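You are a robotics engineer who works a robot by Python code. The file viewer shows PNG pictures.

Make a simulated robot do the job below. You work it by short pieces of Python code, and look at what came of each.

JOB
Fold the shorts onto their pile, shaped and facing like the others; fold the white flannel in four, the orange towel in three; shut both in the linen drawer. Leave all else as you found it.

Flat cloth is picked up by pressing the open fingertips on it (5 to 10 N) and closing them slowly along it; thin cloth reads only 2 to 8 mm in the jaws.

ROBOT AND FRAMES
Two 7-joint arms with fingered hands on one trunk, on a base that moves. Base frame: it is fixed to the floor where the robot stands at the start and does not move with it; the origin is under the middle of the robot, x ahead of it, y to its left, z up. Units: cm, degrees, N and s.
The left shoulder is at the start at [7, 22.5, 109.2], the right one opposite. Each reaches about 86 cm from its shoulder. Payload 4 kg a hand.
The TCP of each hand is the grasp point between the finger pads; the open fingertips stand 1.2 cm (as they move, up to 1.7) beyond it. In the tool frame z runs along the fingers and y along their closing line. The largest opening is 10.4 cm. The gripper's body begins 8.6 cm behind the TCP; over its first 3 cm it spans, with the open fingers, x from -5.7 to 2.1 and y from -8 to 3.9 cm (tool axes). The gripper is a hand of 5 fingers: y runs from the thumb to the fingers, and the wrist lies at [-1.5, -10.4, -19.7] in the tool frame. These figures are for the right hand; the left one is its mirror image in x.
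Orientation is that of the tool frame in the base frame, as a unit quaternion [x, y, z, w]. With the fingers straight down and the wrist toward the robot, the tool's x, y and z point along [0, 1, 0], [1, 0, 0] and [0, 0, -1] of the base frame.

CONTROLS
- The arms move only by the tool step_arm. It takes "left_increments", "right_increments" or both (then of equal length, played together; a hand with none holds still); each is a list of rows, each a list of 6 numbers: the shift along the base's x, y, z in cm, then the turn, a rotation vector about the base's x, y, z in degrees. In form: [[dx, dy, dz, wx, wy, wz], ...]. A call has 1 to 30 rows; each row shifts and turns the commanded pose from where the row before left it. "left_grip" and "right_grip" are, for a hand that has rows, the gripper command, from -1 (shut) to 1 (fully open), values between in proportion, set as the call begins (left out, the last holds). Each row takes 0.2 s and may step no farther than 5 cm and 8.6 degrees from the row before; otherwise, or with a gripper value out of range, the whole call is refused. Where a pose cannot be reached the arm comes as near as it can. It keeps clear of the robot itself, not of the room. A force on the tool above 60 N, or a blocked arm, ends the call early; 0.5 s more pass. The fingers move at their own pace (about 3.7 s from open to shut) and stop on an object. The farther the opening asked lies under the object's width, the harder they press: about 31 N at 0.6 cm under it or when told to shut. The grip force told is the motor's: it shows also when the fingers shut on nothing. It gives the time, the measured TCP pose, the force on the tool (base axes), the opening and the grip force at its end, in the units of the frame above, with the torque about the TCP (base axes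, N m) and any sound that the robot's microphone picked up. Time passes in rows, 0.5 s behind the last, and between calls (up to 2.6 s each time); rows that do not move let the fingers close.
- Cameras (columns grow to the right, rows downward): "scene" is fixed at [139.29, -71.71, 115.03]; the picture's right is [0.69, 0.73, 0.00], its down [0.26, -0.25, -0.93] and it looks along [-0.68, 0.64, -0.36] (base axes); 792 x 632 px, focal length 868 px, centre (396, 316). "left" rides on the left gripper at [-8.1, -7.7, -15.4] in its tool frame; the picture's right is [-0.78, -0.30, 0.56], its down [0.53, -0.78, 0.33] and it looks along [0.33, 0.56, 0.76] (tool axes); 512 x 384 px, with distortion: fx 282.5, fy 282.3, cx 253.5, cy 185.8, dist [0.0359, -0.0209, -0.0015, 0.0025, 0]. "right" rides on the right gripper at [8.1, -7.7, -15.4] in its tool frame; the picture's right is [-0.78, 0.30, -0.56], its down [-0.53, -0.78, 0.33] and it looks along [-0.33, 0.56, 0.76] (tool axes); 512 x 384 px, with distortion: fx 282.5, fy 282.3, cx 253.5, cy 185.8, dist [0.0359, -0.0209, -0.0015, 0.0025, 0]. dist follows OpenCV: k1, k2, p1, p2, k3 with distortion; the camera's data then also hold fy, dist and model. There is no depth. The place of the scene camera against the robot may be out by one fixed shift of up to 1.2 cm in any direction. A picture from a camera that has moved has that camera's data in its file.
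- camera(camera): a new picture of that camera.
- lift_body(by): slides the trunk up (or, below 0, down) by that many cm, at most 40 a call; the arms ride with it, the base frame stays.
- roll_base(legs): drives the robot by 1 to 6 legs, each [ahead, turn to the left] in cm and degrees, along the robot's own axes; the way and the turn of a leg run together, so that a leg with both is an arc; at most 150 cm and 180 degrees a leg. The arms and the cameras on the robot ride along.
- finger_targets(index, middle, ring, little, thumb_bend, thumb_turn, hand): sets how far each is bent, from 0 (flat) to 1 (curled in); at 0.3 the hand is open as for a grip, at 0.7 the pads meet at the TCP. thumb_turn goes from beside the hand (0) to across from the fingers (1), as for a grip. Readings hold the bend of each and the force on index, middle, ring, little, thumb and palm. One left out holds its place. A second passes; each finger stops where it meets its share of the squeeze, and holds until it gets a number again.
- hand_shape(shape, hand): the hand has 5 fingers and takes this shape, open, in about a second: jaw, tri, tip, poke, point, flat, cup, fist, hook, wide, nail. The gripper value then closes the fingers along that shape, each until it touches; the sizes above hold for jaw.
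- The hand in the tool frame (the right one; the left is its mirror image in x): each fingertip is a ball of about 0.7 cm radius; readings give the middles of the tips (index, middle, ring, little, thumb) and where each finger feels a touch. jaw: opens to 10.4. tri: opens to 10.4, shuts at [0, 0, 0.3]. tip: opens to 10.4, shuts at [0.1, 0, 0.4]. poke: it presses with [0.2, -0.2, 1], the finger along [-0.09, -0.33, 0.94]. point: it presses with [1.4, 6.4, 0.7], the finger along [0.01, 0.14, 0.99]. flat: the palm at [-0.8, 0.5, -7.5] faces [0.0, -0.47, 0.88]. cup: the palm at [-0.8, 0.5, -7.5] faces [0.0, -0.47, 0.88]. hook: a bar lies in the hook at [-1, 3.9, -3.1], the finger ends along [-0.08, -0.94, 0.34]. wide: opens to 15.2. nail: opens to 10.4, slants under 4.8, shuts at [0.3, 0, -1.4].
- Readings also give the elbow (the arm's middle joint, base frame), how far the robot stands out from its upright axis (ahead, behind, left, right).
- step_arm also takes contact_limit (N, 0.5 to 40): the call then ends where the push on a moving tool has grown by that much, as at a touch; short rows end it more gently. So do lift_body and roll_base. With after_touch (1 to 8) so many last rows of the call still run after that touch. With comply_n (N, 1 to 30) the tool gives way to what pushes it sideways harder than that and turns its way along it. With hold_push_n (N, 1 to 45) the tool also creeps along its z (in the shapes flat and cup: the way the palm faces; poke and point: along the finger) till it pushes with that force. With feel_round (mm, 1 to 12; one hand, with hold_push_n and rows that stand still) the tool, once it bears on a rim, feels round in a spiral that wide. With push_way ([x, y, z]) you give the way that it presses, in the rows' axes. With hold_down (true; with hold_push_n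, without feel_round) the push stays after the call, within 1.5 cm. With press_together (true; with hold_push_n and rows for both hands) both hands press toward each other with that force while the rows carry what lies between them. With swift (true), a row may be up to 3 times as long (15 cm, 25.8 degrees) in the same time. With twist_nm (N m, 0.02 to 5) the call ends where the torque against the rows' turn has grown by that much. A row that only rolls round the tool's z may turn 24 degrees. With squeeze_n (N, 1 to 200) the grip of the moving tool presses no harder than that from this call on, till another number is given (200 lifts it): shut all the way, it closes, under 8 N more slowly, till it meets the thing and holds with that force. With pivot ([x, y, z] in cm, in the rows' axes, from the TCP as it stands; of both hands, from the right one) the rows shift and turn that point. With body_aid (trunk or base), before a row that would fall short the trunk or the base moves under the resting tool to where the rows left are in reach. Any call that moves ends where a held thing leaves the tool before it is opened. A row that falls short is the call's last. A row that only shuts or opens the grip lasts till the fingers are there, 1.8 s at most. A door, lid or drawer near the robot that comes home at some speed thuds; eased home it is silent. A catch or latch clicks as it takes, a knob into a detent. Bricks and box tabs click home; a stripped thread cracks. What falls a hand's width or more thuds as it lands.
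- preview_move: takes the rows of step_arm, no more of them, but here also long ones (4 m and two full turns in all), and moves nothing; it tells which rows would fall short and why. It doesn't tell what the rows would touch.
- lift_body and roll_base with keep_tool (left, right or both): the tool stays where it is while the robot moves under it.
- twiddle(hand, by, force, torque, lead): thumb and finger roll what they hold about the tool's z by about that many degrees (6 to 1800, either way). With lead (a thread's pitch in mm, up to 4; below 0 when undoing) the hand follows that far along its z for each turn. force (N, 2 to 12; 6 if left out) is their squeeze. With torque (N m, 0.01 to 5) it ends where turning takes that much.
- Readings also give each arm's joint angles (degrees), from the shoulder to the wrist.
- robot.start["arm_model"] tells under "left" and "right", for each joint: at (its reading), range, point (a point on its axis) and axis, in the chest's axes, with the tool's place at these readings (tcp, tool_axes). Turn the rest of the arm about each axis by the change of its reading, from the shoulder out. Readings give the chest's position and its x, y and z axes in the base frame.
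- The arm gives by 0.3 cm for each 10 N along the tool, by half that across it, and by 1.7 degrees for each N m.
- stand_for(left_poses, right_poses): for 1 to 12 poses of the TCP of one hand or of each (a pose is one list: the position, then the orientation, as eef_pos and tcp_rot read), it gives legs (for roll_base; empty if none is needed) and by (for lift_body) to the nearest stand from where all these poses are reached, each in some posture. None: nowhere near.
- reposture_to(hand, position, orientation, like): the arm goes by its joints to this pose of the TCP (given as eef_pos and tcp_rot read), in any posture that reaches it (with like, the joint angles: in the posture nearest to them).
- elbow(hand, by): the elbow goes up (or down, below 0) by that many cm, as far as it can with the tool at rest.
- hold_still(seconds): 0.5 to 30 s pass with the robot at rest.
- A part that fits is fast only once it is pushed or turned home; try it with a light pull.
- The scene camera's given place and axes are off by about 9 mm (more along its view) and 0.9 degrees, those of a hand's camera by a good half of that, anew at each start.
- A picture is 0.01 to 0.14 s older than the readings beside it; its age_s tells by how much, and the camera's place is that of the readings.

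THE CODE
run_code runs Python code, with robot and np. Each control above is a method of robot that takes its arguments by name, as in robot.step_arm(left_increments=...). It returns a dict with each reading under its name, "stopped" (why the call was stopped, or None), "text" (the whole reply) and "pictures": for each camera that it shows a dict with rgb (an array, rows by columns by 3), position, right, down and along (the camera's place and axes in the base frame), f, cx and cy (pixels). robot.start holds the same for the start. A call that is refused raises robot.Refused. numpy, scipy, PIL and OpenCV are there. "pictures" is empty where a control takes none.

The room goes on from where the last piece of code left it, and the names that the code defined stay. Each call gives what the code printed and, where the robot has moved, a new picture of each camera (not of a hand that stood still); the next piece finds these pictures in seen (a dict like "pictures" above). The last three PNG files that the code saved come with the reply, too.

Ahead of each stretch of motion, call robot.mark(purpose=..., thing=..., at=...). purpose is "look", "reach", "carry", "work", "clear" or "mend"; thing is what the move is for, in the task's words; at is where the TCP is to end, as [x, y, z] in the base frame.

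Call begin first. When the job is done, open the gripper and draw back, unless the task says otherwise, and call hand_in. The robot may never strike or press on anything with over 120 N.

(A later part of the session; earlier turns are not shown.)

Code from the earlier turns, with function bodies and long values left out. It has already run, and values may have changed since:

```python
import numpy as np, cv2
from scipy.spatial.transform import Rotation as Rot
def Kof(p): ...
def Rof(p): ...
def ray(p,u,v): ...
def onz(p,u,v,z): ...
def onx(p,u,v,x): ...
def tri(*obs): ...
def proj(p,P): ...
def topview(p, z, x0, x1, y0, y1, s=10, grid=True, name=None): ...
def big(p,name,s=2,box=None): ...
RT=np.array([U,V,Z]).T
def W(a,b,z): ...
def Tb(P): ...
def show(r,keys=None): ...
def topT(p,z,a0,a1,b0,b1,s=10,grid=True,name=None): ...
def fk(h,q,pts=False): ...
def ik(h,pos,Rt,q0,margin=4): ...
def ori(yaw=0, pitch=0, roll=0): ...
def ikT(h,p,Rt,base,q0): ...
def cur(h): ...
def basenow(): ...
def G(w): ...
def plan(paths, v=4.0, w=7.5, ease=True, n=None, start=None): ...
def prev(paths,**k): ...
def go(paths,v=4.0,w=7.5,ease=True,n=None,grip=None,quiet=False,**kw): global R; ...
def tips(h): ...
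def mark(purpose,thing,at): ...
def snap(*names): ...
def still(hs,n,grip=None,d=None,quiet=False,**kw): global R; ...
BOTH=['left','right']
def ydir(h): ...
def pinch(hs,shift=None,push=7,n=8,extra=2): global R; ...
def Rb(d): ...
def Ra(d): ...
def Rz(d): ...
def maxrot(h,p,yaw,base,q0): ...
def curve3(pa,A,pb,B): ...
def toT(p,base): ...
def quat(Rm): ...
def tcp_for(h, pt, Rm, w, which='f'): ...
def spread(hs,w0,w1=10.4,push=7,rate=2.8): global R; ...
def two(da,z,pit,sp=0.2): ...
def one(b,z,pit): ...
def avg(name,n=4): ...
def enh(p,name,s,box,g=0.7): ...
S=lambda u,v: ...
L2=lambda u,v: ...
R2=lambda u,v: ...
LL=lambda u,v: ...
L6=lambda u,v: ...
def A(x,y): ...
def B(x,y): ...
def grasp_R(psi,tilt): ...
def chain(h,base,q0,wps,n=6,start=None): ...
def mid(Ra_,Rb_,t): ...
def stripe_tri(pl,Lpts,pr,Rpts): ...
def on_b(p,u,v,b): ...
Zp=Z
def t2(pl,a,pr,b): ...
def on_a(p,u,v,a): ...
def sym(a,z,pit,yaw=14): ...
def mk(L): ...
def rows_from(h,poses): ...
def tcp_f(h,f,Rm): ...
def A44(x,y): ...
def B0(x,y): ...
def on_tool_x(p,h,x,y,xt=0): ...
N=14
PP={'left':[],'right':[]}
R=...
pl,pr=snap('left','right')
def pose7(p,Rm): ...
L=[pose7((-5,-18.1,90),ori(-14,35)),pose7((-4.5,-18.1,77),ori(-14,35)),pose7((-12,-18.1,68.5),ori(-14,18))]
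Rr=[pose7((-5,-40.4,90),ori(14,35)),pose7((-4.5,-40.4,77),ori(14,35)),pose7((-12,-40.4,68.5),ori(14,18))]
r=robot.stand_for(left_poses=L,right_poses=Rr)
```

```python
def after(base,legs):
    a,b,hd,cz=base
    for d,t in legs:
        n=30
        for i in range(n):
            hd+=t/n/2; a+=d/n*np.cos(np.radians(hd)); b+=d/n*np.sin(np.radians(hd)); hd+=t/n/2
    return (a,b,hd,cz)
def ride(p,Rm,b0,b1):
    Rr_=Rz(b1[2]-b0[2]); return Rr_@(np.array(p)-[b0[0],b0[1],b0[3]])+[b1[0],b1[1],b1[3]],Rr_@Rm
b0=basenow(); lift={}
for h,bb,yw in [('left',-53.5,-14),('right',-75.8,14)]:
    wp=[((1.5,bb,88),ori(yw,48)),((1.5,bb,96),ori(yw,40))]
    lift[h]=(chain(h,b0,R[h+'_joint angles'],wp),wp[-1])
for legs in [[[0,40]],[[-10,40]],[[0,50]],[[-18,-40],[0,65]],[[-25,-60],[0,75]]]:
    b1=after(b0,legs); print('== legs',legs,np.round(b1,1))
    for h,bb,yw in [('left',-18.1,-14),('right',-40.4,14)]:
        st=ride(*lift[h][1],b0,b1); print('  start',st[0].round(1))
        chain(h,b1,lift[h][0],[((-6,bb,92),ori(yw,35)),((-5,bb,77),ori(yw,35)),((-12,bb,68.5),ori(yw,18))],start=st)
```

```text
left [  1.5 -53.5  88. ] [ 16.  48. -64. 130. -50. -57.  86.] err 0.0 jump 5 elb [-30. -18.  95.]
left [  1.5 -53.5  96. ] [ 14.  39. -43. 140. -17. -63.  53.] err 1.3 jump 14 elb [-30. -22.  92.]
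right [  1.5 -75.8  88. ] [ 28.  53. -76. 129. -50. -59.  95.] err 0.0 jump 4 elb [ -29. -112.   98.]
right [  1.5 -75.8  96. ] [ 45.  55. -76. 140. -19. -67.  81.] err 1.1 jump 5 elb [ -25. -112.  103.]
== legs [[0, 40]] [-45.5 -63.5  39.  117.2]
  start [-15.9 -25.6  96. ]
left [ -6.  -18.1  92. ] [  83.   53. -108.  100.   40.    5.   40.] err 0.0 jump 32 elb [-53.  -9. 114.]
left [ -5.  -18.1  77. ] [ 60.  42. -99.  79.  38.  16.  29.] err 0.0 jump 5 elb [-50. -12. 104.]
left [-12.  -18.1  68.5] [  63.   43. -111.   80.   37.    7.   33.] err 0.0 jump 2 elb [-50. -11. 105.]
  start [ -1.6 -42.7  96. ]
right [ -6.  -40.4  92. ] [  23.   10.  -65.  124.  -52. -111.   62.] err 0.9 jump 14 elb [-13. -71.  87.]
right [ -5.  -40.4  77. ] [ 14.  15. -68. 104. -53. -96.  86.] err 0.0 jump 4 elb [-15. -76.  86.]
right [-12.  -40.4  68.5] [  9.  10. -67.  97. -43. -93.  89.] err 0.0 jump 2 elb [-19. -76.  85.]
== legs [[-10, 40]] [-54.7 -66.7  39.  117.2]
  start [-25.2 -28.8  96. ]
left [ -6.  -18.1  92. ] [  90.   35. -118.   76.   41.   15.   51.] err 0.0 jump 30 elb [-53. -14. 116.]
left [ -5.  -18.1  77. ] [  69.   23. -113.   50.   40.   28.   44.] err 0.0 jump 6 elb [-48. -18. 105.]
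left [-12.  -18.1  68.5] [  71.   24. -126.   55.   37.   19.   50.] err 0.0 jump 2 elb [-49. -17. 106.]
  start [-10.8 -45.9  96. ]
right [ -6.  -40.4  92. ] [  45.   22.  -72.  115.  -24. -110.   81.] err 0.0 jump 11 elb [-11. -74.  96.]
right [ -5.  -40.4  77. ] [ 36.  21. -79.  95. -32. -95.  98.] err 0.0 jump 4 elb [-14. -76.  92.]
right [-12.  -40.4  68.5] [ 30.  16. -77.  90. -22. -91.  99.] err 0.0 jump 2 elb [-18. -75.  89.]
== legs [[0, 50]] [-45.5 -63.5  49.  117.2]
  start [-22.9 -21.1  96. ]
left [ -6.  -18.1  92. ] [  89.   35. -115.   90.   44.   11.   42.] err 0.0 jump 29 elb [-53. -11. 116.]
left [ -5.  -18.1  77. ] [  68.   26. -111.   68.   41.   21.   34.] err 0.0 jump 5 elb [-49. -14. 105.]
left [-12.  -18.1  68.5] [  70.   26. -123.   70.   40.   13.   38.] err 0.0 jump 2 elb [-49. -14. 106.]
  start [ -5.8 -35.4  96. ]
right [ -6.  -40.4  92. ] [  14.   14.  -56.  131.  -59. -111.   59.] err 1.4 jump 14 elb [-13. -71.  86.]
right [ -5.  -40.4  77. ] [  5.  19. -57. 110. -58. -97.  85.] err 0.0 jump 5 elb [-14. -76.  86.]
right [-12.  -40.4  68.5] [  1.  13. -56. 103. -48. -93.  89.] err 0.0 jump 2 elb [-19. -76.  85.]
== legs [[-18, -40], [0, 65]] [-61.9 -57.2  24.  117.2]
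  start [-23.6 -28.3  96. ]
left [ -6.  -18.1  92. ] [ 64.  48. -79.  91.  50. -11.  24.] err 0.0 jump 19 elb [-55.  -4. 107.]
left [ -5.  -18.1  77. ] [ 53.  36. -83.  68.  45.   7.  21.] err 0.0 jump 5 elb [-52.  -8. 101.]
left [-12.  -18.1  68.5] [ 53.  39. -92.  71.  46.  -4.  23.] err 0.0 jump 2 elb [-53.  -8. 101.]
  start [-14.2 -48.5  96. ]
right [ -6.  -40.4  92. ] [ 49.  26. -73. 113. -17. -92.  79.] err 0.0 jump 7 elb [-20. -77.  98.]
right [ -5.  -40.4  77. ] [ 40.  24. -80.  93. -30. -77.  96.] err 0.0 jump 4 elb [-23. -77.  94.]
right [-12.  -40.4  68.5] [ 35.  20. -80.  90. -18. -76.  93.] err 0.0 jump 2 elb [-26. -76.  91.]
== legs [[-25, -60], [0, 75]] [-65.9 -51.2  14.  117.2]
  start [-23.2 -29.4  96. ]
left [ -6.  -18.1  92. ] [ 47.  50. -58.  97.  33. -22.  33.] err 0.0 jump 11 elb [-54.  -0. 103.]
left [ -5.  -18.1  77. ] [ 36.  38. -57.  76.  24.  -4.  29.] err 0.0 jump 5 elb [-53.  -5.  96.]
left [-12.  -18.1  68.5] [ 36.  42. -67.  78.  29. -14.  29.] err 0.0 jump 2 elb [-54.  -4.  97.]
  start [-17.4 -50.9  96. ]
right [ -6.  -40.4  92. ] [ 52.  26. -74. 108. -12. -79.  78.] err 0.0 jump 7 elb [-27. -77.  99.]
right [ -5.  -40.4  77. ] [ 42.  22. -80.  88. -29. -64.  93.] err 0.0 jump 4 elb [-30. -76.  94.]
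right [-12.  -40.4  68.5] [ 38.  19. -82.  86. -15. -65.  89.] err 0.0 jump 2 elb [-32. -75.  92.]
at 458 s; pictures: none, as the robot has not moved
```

```python
P={h:[((1.0,bb,86.5),ori(yw,55)),((3.0,bb,91),ori(yw,55)),((3.0,bb,95),ori(yw,55))] for h,bb,yw in [('left',-53.5,-14),('right',-75.8,14)]}
r=prev(P,v=1.4,w=4)
if 'every row is in reach' in r['text']:
    mark('carry','orange towel',(3,-53.5,95))
    go(P,v=1.4,w=4)
    pl,pr=snap('left','right'); big(pl,'l.png'); big(pr,'r.png')
```

```text
12 rows: every row is in reach
left fingertips at the last pose, as now bent (base frame): [[59.5, -59.7, 95.0], [60.6, -57.9, 95.1], [60.8, -56.0, 95.0], [60.6, -54.3, 95.8], [59.1, -58.4, 93.7]]
right fingertips at the last pose, as now bent (base frame): [[55.6, -79.6, 95.1], [55.8, -81.6, 95.1], [55.1, -83.0, 95.0], [56.5, -84.6, 99.0], [54.5, -80.3, 93.6]]
stopped: None t 460.8
left T [  3.   -53.51  95.01] F [-1.07  0.69 -1.1 ] w 0.0 gf 30.8 ff [0.1, 0.0, 0.0, 0.0, 0.0, 0.0] q [20.0, 48.7, -61.1, 134.9, -48.0, -58.0, 83.5] elb [-28.87 -17.59  95.7 ]
right T [  2.99 -75.77  95.01] F [ 2.34  1.01 -1.3 ] w 0.0 gf 31.3 ff [0.0, 0.0, 0.1, 0.1, 0.1, 0.0] q [30.8, 54.2, -72.0, 134.5, -48.0, -60.1, 91.6] elb [ -28.15 -111.9    99.5 ]
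base T [-45.48 -63.68] hd -1.0 chest z 117.06 out [52.0, 27.0, 54.0, 55.0]
at 461 s; pictures: scene, right, left, l.png, r.png
```

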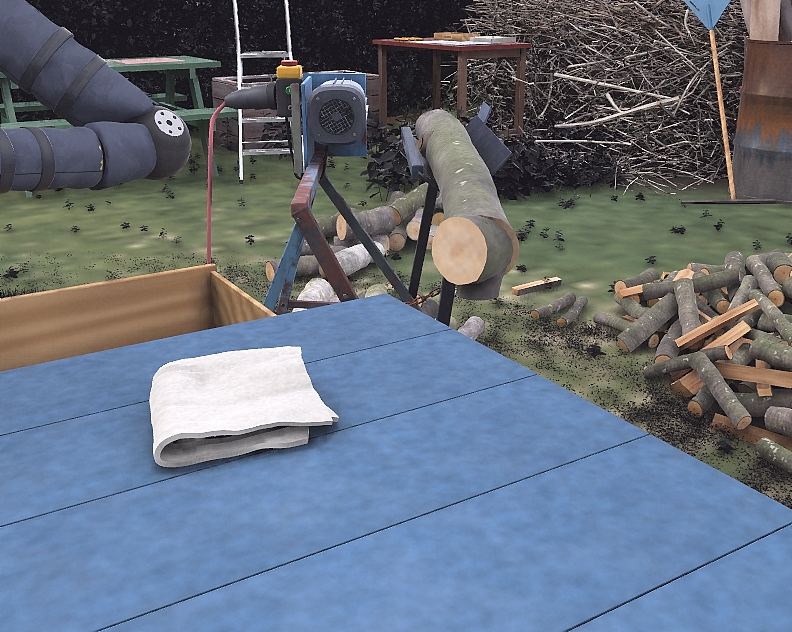

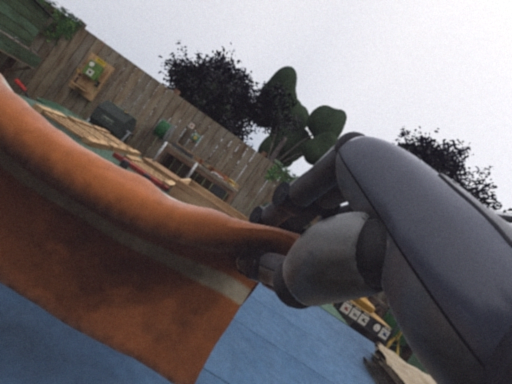

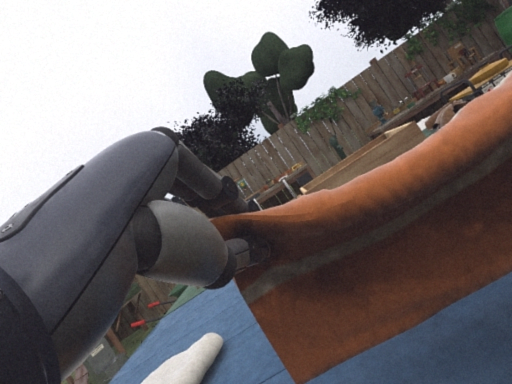

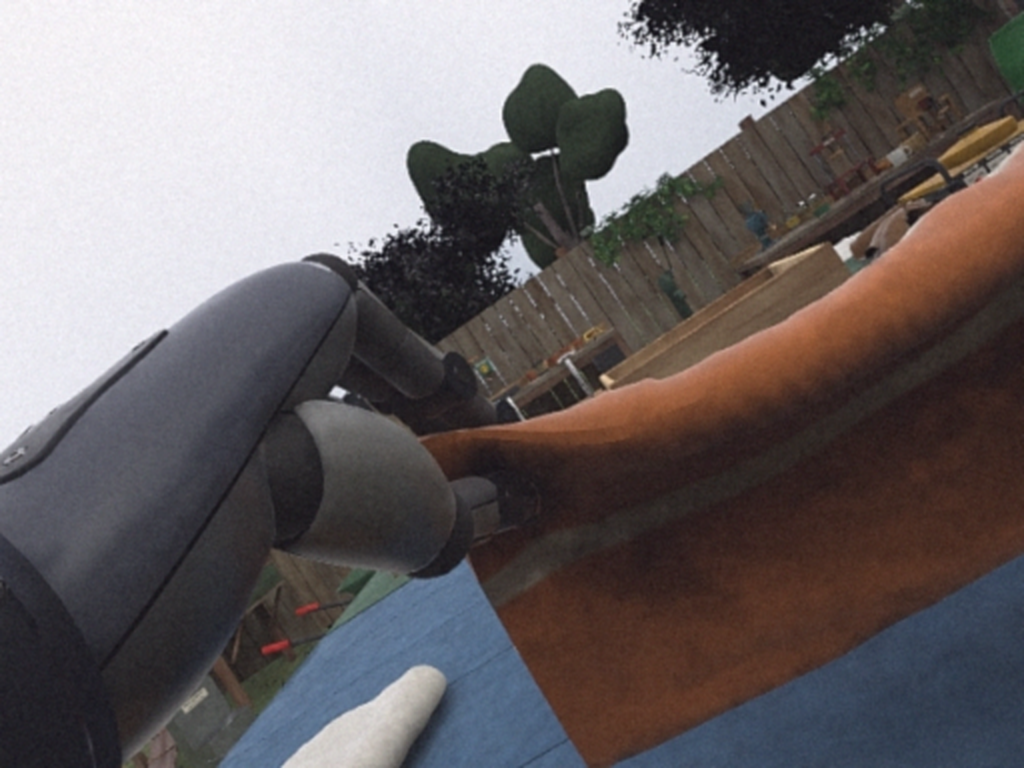

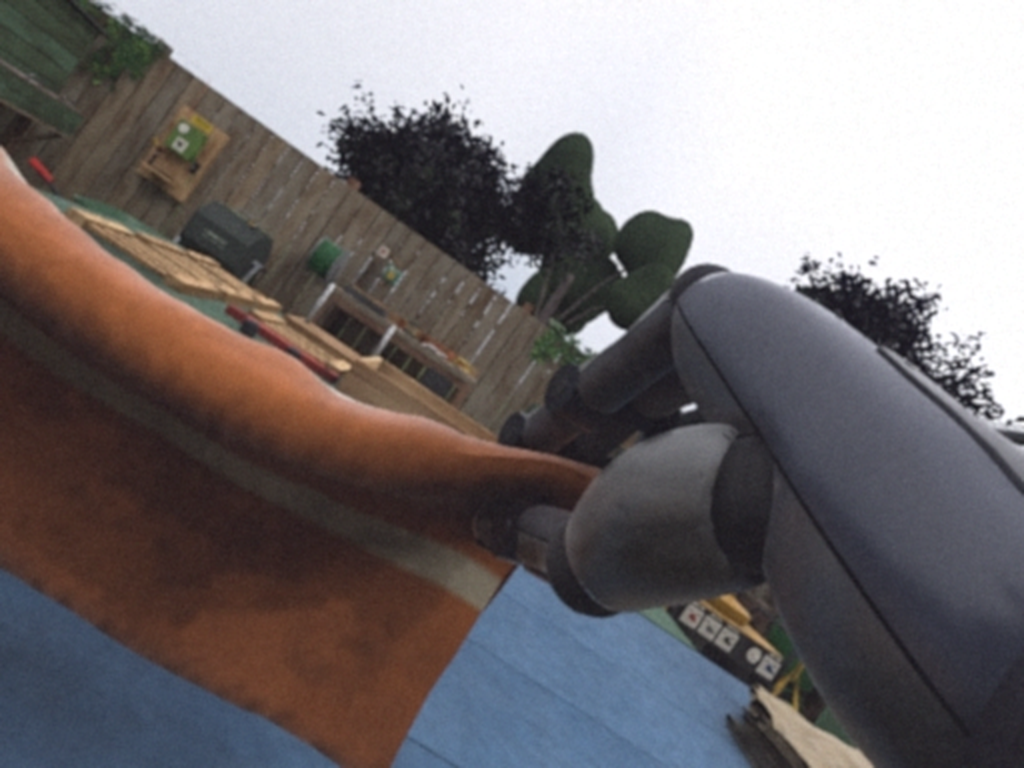

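```python
print('left bottom corner',on_b(pl,294,383,-50.6),'right bottom',on_b(pr,195,383,-78.5))
b0=basenow(); b1=after(b0,[[0,40]]); print(b1,ride(*cur('left'),b0,b1)[0],ride(*cur('right'),b0,b1)[0])
mark('carry','orange towel',ride(*cur('left'),b0,b1)[0])
R=robot.roll_base(legs=[[0,40]]); show(R)
pl,pr,ps=snap('left','right','scene'); big(pl,'l.png'); big(pr,'r.png'); big(ps,'s.png',2.5,(0,80,440,480))
```

```text
left bottom corner [  2.15 -50.6   86.26] right bottom [  4.86 -78.5   83.74]
(np.float64(-45.467379846579895), np.float64(-63.47017543608037), np.float64(39.038022052372504), np.float64(117.06)) [-14.74 -24.68  95.01] [ -0.44 -41.75  95.01]
stopped: None t 463.3
left T [-14.36 -24.96  94.97] F [-1.09 -0.64 -0.7 ] w 0.0 gf 30.9 ff [0.0, 0.1, 0.0, 0.1, 0.0, 0.1] q [19.8, 48.2, -61.1, 134.7, -48.3, -58.4, 83.3] elb [-61.76 -17.73  95.5 ]
right T [ -0.2  -42.12  94.97] F [ 1.04  1.86 -0.7 ] w 0.0 gf 31.1 ff [0.0, 0.0, 0.0, 0.1, 0.1, 0.1] q [30.7, 54.5, -71.9, 134.3, -48.2, -59.3, 92.2] elb [ -1.23 -89.92  99.6 ]
base T [-45.5  -63.44] hd 38.5 chest z 117.07 out [52.0, 27.0, 53.0, 55.0]
at 463 s; pictures: scene, right, left, l.png, r.png, s.png
```

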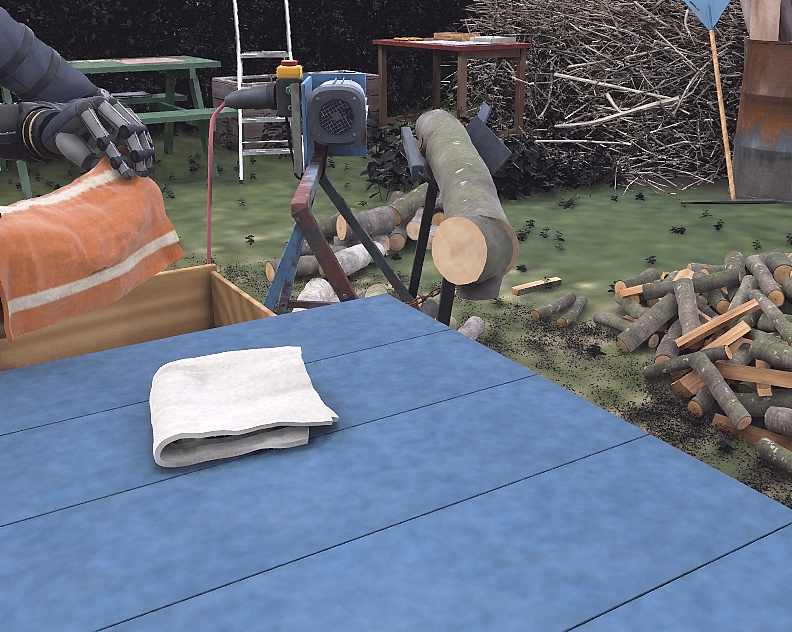

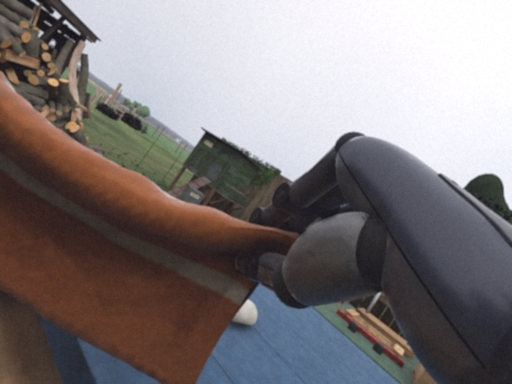

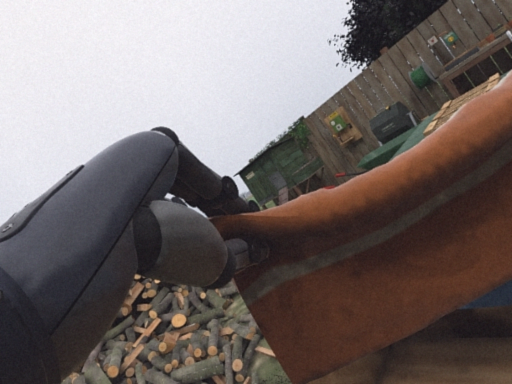

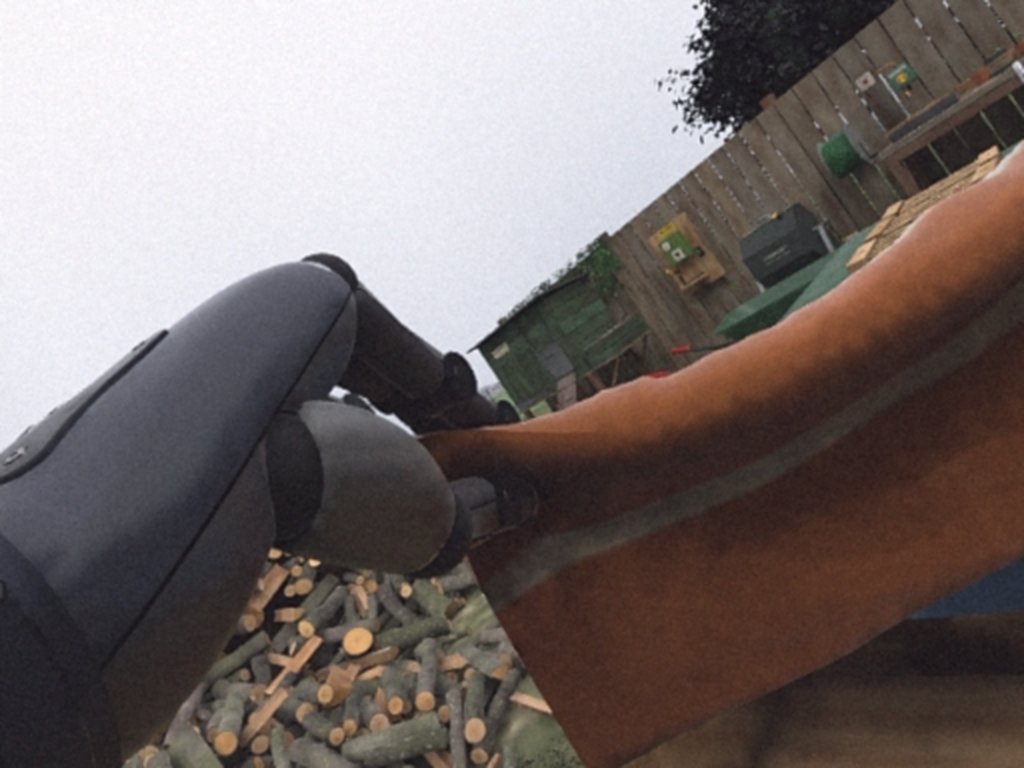

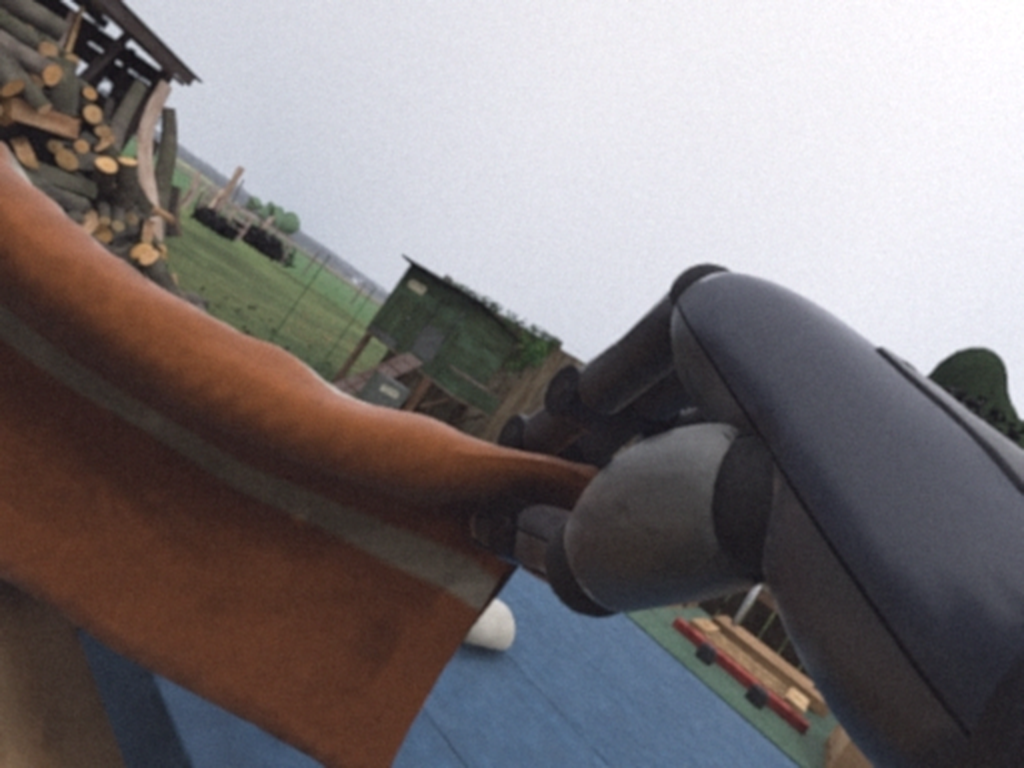

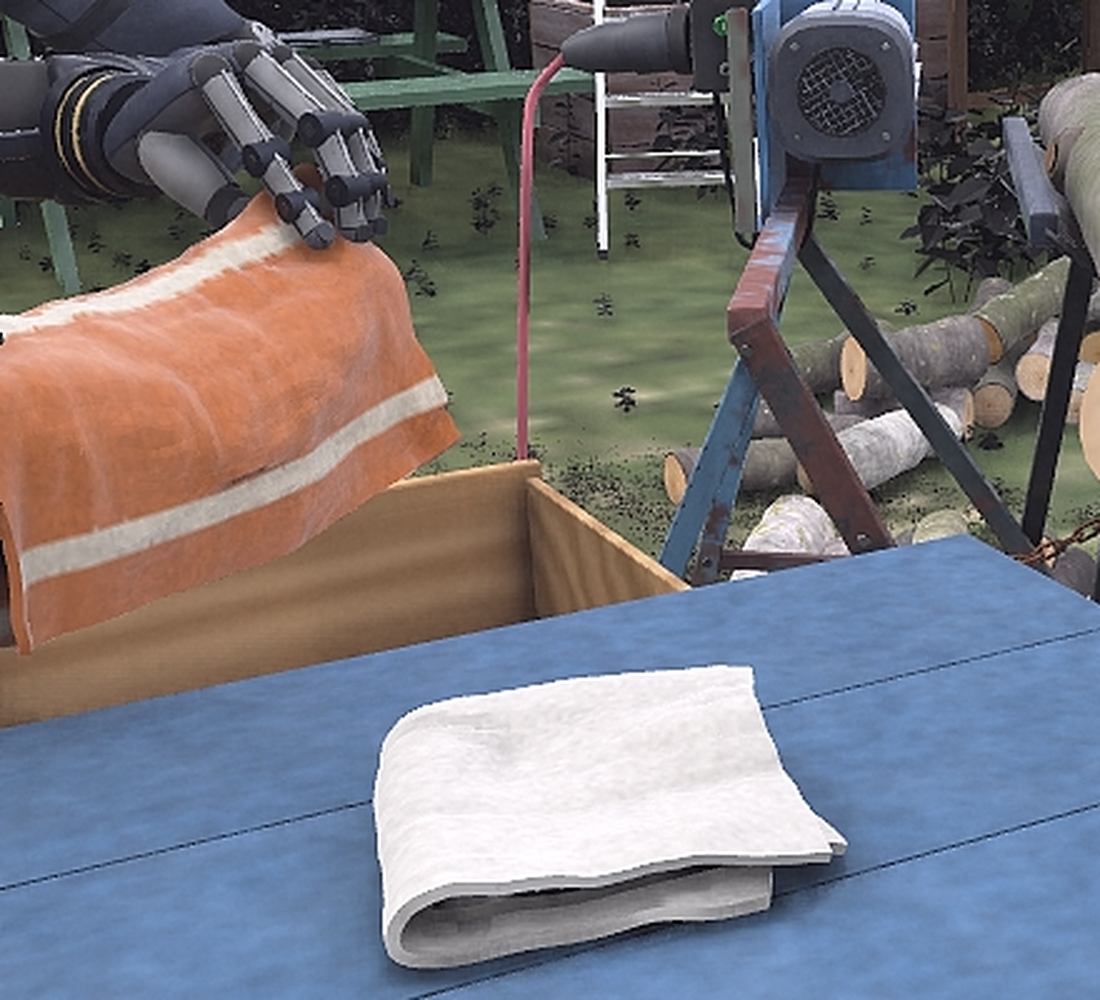

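```python
def two(L,half=11.13,toe=14):
    P={'left':[],'right':[]}
    for a,b,z,psi,pit in L:
        for h,s in [('left',1),('right',-1)]:
            P[h].append((np.array([a,b,z])+Rz(psi)@np.array([0,s*half,0]),ori(psi-s*toe,pit)))
    return P
P=two([(-7.8,-32,94.3,27,50),(-8,-30.5,92.5,14,45),(-7.8,-29.5,88,3,40),(-7,-29.2,83,0,37),(-6,-29.2,79,0,35)])
r=prev(P,v=2.2,w=5)
for h in BOTH: chain(h,basenow(),R[h+'_joint angles'],P[h])
P2=two([(-7.8,-32,94.3,27,50),(-8,-30.5,92.5,14,45),(-7.8,-29.5,88,3,40),(-7,-29.2,83,0,37),(-6,-29.2,79,0,35),(-7,-29.2,74,0,30),(-11,-29.2,68.5,0,20)])
r=prev(P2,v=2.5,w=6)
```

```text
14 rows: every row is in reach
left fingertips at the last pose, as now bent (base frame): [[58.4, -22.9, 78.8], [59.3, -21.4, 78.7], [59.4, -19.5, 78.9], [59.5, -18.0, 80.0], [57.6, -21.5, 78.0]]
right fingertips at the last pose, as now bent (base frame): [[54.0, -43.1, 78.8], [54.3, -45.1, 78.9], [53.6, -46.5, 79.0], [55.9, -47.9, 82.0], [52.6, -43.7, 77.9]]
left [-12.9 -22.1  94.3] [ 28.  58. -59. 129. -35. -37.  88.] err 0.0 jump 4 elb [-63. -14. 101.]
left [-10.7 -19.7  92.5] [ 39.  61. -64. 117. -25. -14.  87.] err 0.0 jump 4 elb [-62. -12. 104.]
left [ -8.4 -18.4  88. ] [ 49.  56. -73. 102. -24.   4.  87.] err 0.0 jump 3 elb [-58. -11. 104.]
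left [ -7.  -18.1  83. ] [ 48.  50. -74.  91. -25.  11.  85.] err 0.0 jump 2 elb [-56. -12. 102.]
left [ -6.  -18.1  79. ] [ 45.  46. -74.  84. -26.  12.  83.] err 0.0 jump 1 elb [-54. -13. 100.]
right [ -2.7 -41.9  94.3] [ 29.  40. -73. 136. -46. -81.  78.] err 0.0 jump 4 elb [ -3. -84.  94.]
right [ -5.3 -41.3  92.5] [ 26.  25. -74. 131. -51. -99.  70.] err 0.0 jump 3 elb [ -8. -78.  90.]
right [ -7.2 -40.6  88. ] [  22.   15.  -74.  120.  -55. -108.   73.] err 0.0 jump 2 elb [-12. -74.  87.]
right [ -7.  -40.3  83. ] [  20.   14.  -73.  113.  -54. -106.   79.] err 0.0 jump 1 elb [-13. -74.  87.]
right [ -6.  -40.3  79. ] [  18.   15.  -72.  108.  -51. -101.   85.] err 0.0 jump 1 elb [-13. -75.  87.]
17 rows: every row is in reach
left fingertips at the last pose, as now bent (base frame): [[53.4, -21.9, 68.1], [54.3, -20.3, 68.1], [54.5, -18.5, 68.5], [54.9, -17.1, 69.7], [52.5, -20.4, 67.7]]
right fingertips at the last pose, as now bent (base frame): [[49.0, -42.0, 68.2], [49.3, -44.1, 68.2], [48.7, -45.4, 68.5], [51.7, -46.8, 70.9], [47.4, -42.7, 67.7]]
at 463 s; pictures: scene
```

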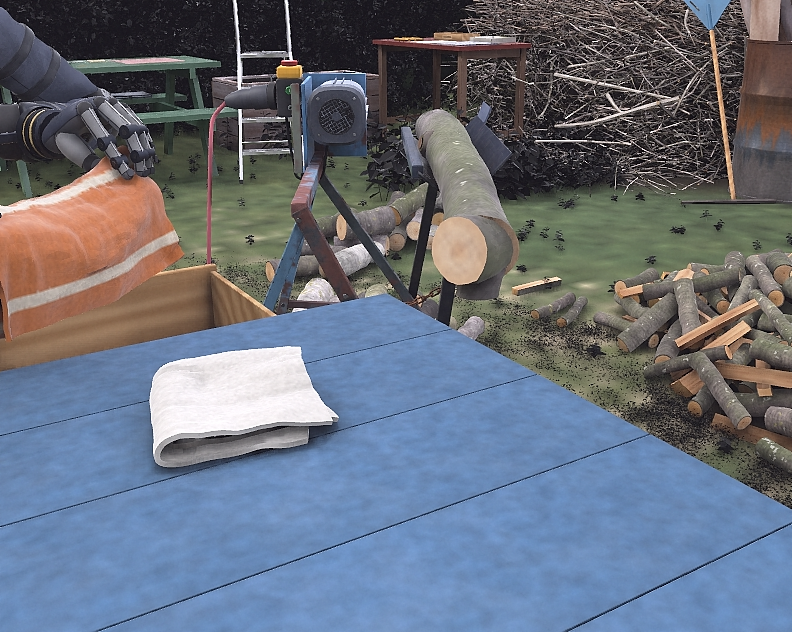

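```python
P=two([(-8.3,-32,94.5,27,50),(-9,-30.5,92.8,14,45),(-8.8,-29.5,88,3,40),(-7.8,-29.2,83,0,37),(-6.3,-29.2,79,0,35)])
r=prev(P,v=2.0,w=4.5)
if 'every row is in reach' in r['text']:
    mark('carry','orange towel',P['left'][-1][0])
    go(P,v=2.0,w=4.5)
    pl,pr,ps=snap('left','right','scene'); big(pl,'l.png'); big(pr,'r.png'); big(ps,'s.png',2.5,(0,80,440,480))
```

```text
16 rows: every row is in reach
left fingertips at the last pose, as now bent (base frame): [[58.1, -22.9, 78.8], [59.0, -21.3, 78.7], [59.1, -19.4, 79.0], [59.2, -18.0, 80.1], [57.3, -21.5, 78.0]]
right fingertips at the last pose, as now bent (base frame): [[53.7, -43.0, 78.8], [54.0, -45.1, 78.9], [53.3, -46.4, 79.0], [55.6, -47.8, 82.0], [52.3, -43.6, 77.9]]
stopped: None t 467.1
left T [ -6.27 -18.1   78.95] F [-0.07  1.31  0.7 ] w 0.0 gf 30.9 ff [0.1, 0.1, 0.1, 0.0, 0.1, 0.1] q [44.9, 45.9, -73.6, 84.9, -24.1, 12.4, 80.2] elb [-54.17 -13.05 100.2 ]
right T [ -6.31 -40.37  78.91] F [ 0.47  1.63 -0.4 ] w 0.0 gf 31.2 ff [0.1, 0.0, 0.1, 0.1, 0.1, 0.0] q [11.5, 12.5, -65.5, 107.7, -56.7, -95.7, 80.5] elb [-16.89 -76.38  85.3 ]
base T [-45.5  -63.44] hd 38.5 chest z 117.04 out [63.0, 27.0, 52.0, 34.0]
at 467 s; pictures: scene, right, left, l.png, r.png, s.png
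```

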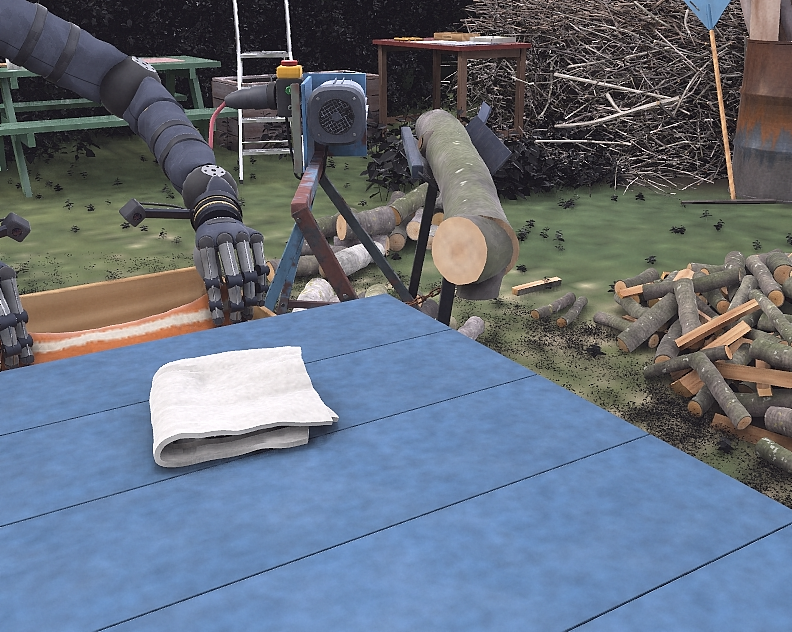

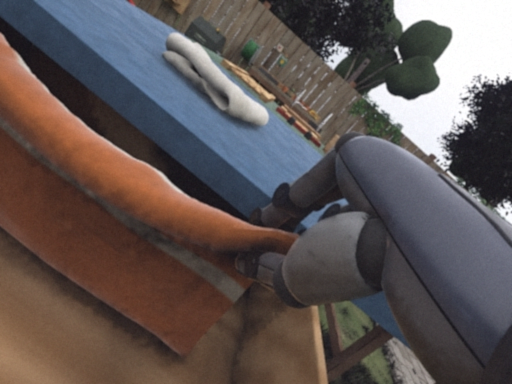

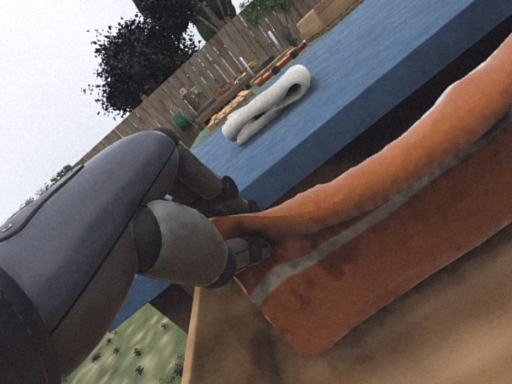

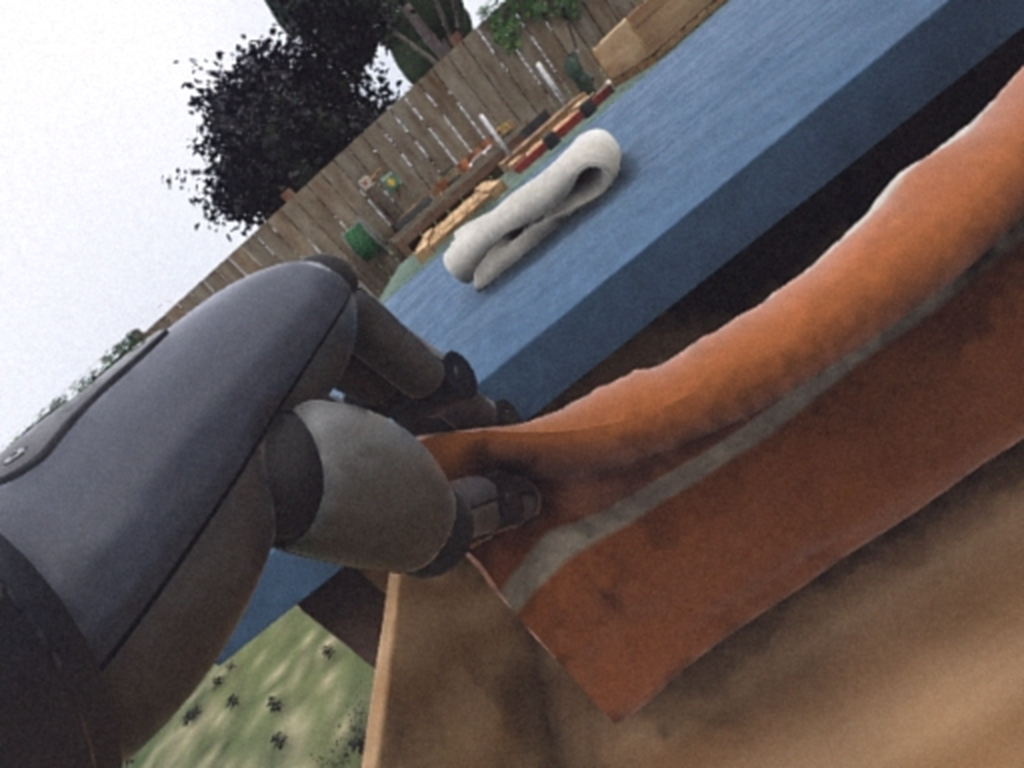

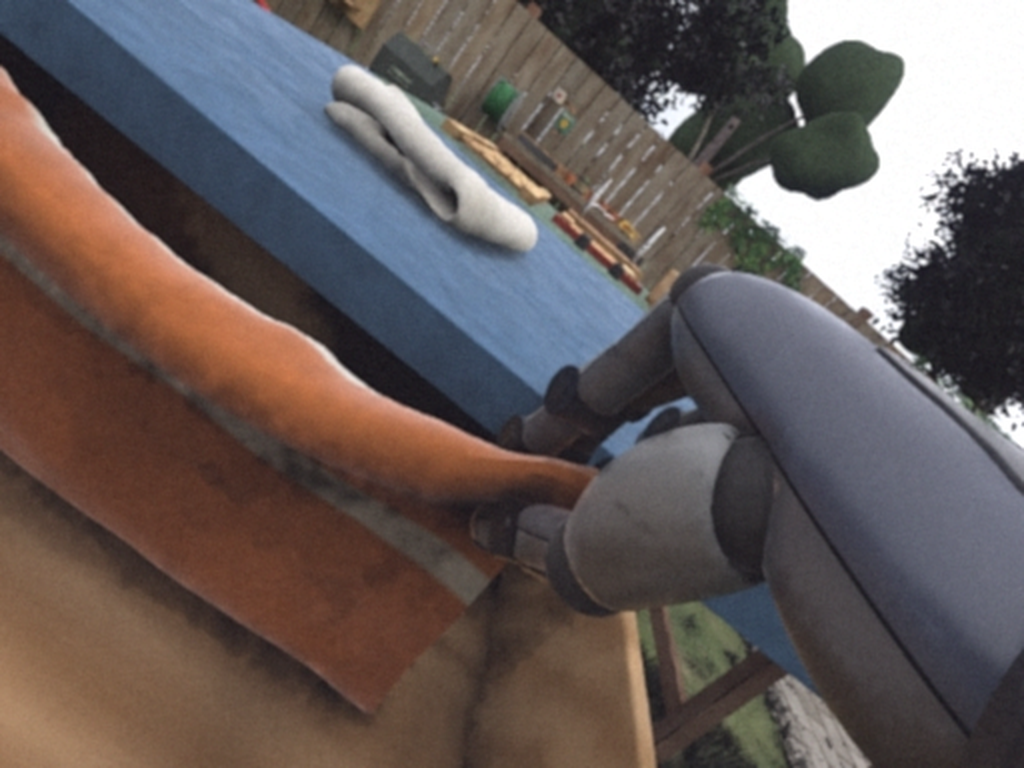

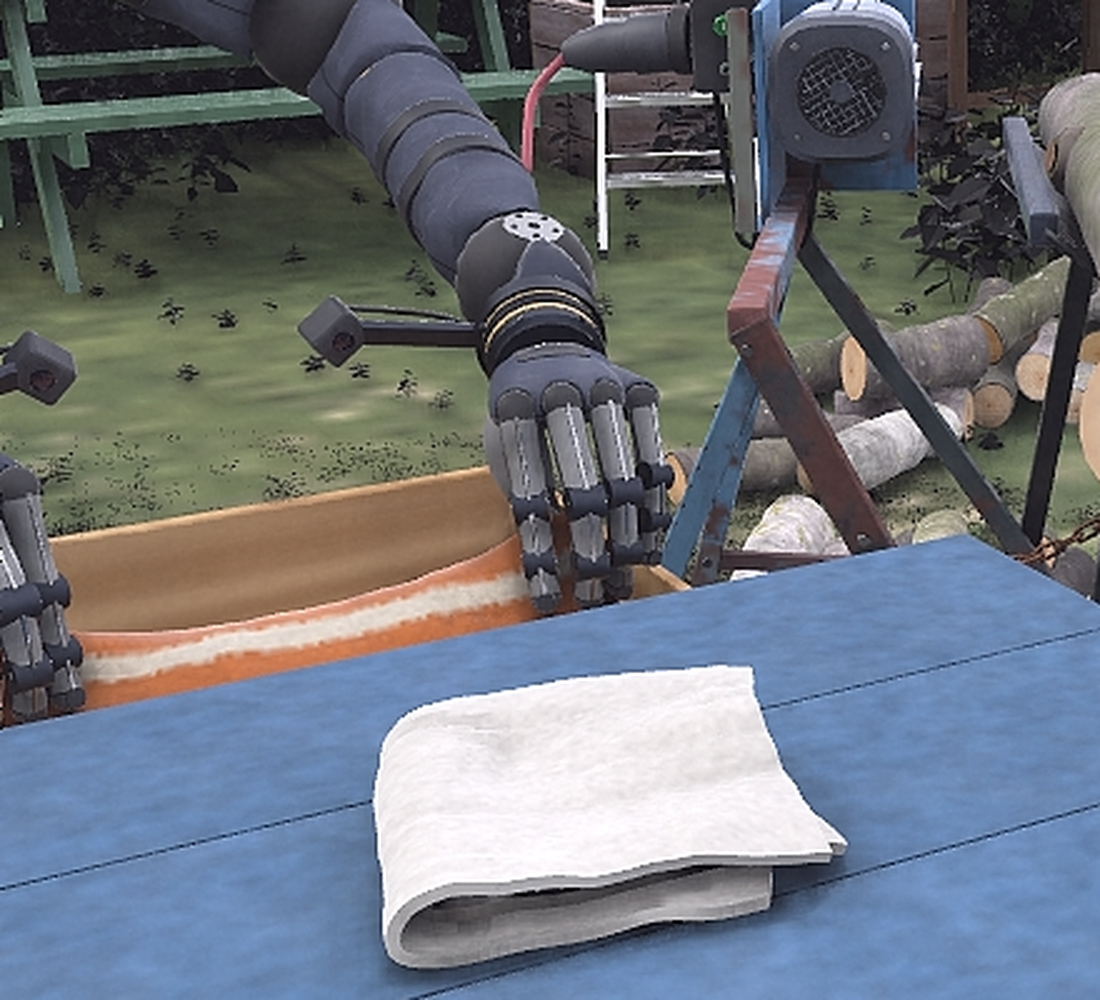

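```python
print('left wall inner top',Zp(pl,401,580,75.8),Zp(pl,379,765,75.8))
print('right wall inner top',Zp(pr,622,620,75.8),Zp(pr,645,765,75.8))
print('right wall/floor',Zp(pr,490,640,65.7),Zp(pr,468,760,65.7),' back corner',Zp(pr,492,620,65.7))
print('table edge top L',Zp(pl,480,381,80),Zp(pl,940,5,80),'R',Zp(pr,545,397,80),Zp(pr,55,3,80))
print('table edge bottom L',on_a(pl,265,208,-0.5),on_a(pl,510,15,-0.5))
for b in [-14.5,-15.2,-16]: print('L corner',on_b(pl,308,360,b))
for b in [-42.4,-43.1,-43.8]: print('R corner',on_b(pr,184,357,b))
print('flannel near-left-bottom',t2(pl,(478,287),pr,(328,110)),'loop hole',t2(pl,(590,176),pr,(450,200)))
```

```text
left wall inner top [-1.1 -9.9 75.8] [-9.6 -9.8 75.8]
right wall inner top [ -3.7 -48.5  75.8] [ -9.6 -48.8  75.8]
right wall/floor [  2.9 -48.4  65.7] [ -4.2 -48.5  65.7]  back corner [  4.4 -48.3  65.7]
table edge top L [  1.1 -18.3  80. ] [  1.  -41.9  80. ] R [ -0.2 -40.7  80. ] [ -1.  -17.2  80. ]
table edge bottom L [ -0.5  -19.16  77.84] [ -0.5  -42.91  77.67]
L corner [ -6.29 -14.5   67.99]
L corner [ -7.8  -15.2   69.72]
L corner [ -9.52 -16.    71.69]
R corner [ -7.42 -42.4   68.37]
R corner [ -5.67 -43.1   66.26]
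R corner [ -3.93 -43.8   64.15]
flannel near-left-bottom (array([ 16.71, -20.1 ,  80.73]), 0.14) loop hole (array([ 14.63, -30.23,  81.78]), 0.18)
at 467 s; pictures: none, as the robot has not moved
```

```python
P=two([(-6.2,-29.2,77.2,0,35),(-8.3,-29.2,74.6,0,32),(-11.6,-29.2,71.4,0,26),(-14.8,-29.2,68.5,0,19)])
r=prev(P,v=1.2,w=3)
if 'every row is in reach' in r['text']:
    mark('carry','orange towel',P['left'][-1][0])
    go(P,v=1.2,w=3,contact_limit=10)
    for h in BOTH: print(tips(h).round(1))
    pl,pr,ps=snap('left','right','scene'); big(pl,'l.png'); big(pr,'r.png'); big(ps,'s.png',2.5,(0,80,440,480))
```

```text
14 rows: every row is in reach
left fingertips at the last pose, as now bent (base frame): [[49.7, -21.0, 68.2], [50.5, -19.3, 68.2], [50.7, -17.6, 68.5], [51.1, -16.3, 69.7], [48.7, -19.7, 67.8]]
right fingertips at the last pose, as now bent (base frame): [[45.3, -41.2, 68.3], [45.6, -42.8, 68.3], [45.0, -44.6, 68.6], [48.1, -46.0, 70.9], [43.6, -41.9, 67.7]]
stopped: None t 473.7
left T [-14.86 -18.07  68.64] F [1.08 0.23 0.5 ] w 0.0 gf 31.0 ff [0.0, 0.1, 0.0, 0.0, 0.0, 0.0] q [49.9, 49.9, -93.2, 85.2, -26.3, 6.4, 85.3] elb [-55.32 -11.96 102.3 ]
right T [-14.83 -40.27  68.59] F [ 1.51 -0.39  1.3 ] w 0.0 gf 31.1 ff [0.1, 0.1, 0.0, 0.0, 0.0, 0.0] q [4.1, 5.4, -65.8, 96.3, -50.2, -92.4, 87.9] elb [-22.64 -75.76  84.2 ]
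base T [-45.49 -63.43] hd 38.5 chest z 117.02 out [57.0, 27.0, 53.0, 31.0]
[[-14.5 -18.9  68.3]
 [-14.1 -17.   68.3]
 [-14.2 -15.3  68.6]
 [-14.  -13.9  69.8]
 [-15.9 -17.6  67.9]]
[[-14.6 -39.6  68.3]
 [-14.  -41.1  68.3]
 [-14.2 -42.8  68.6]
 [-10.9 -43.6  70.9]
 [-16.1 -40.5  67.6]]
at 474 s; pictures: scene, right, left, l.png, r.png, s.png
```

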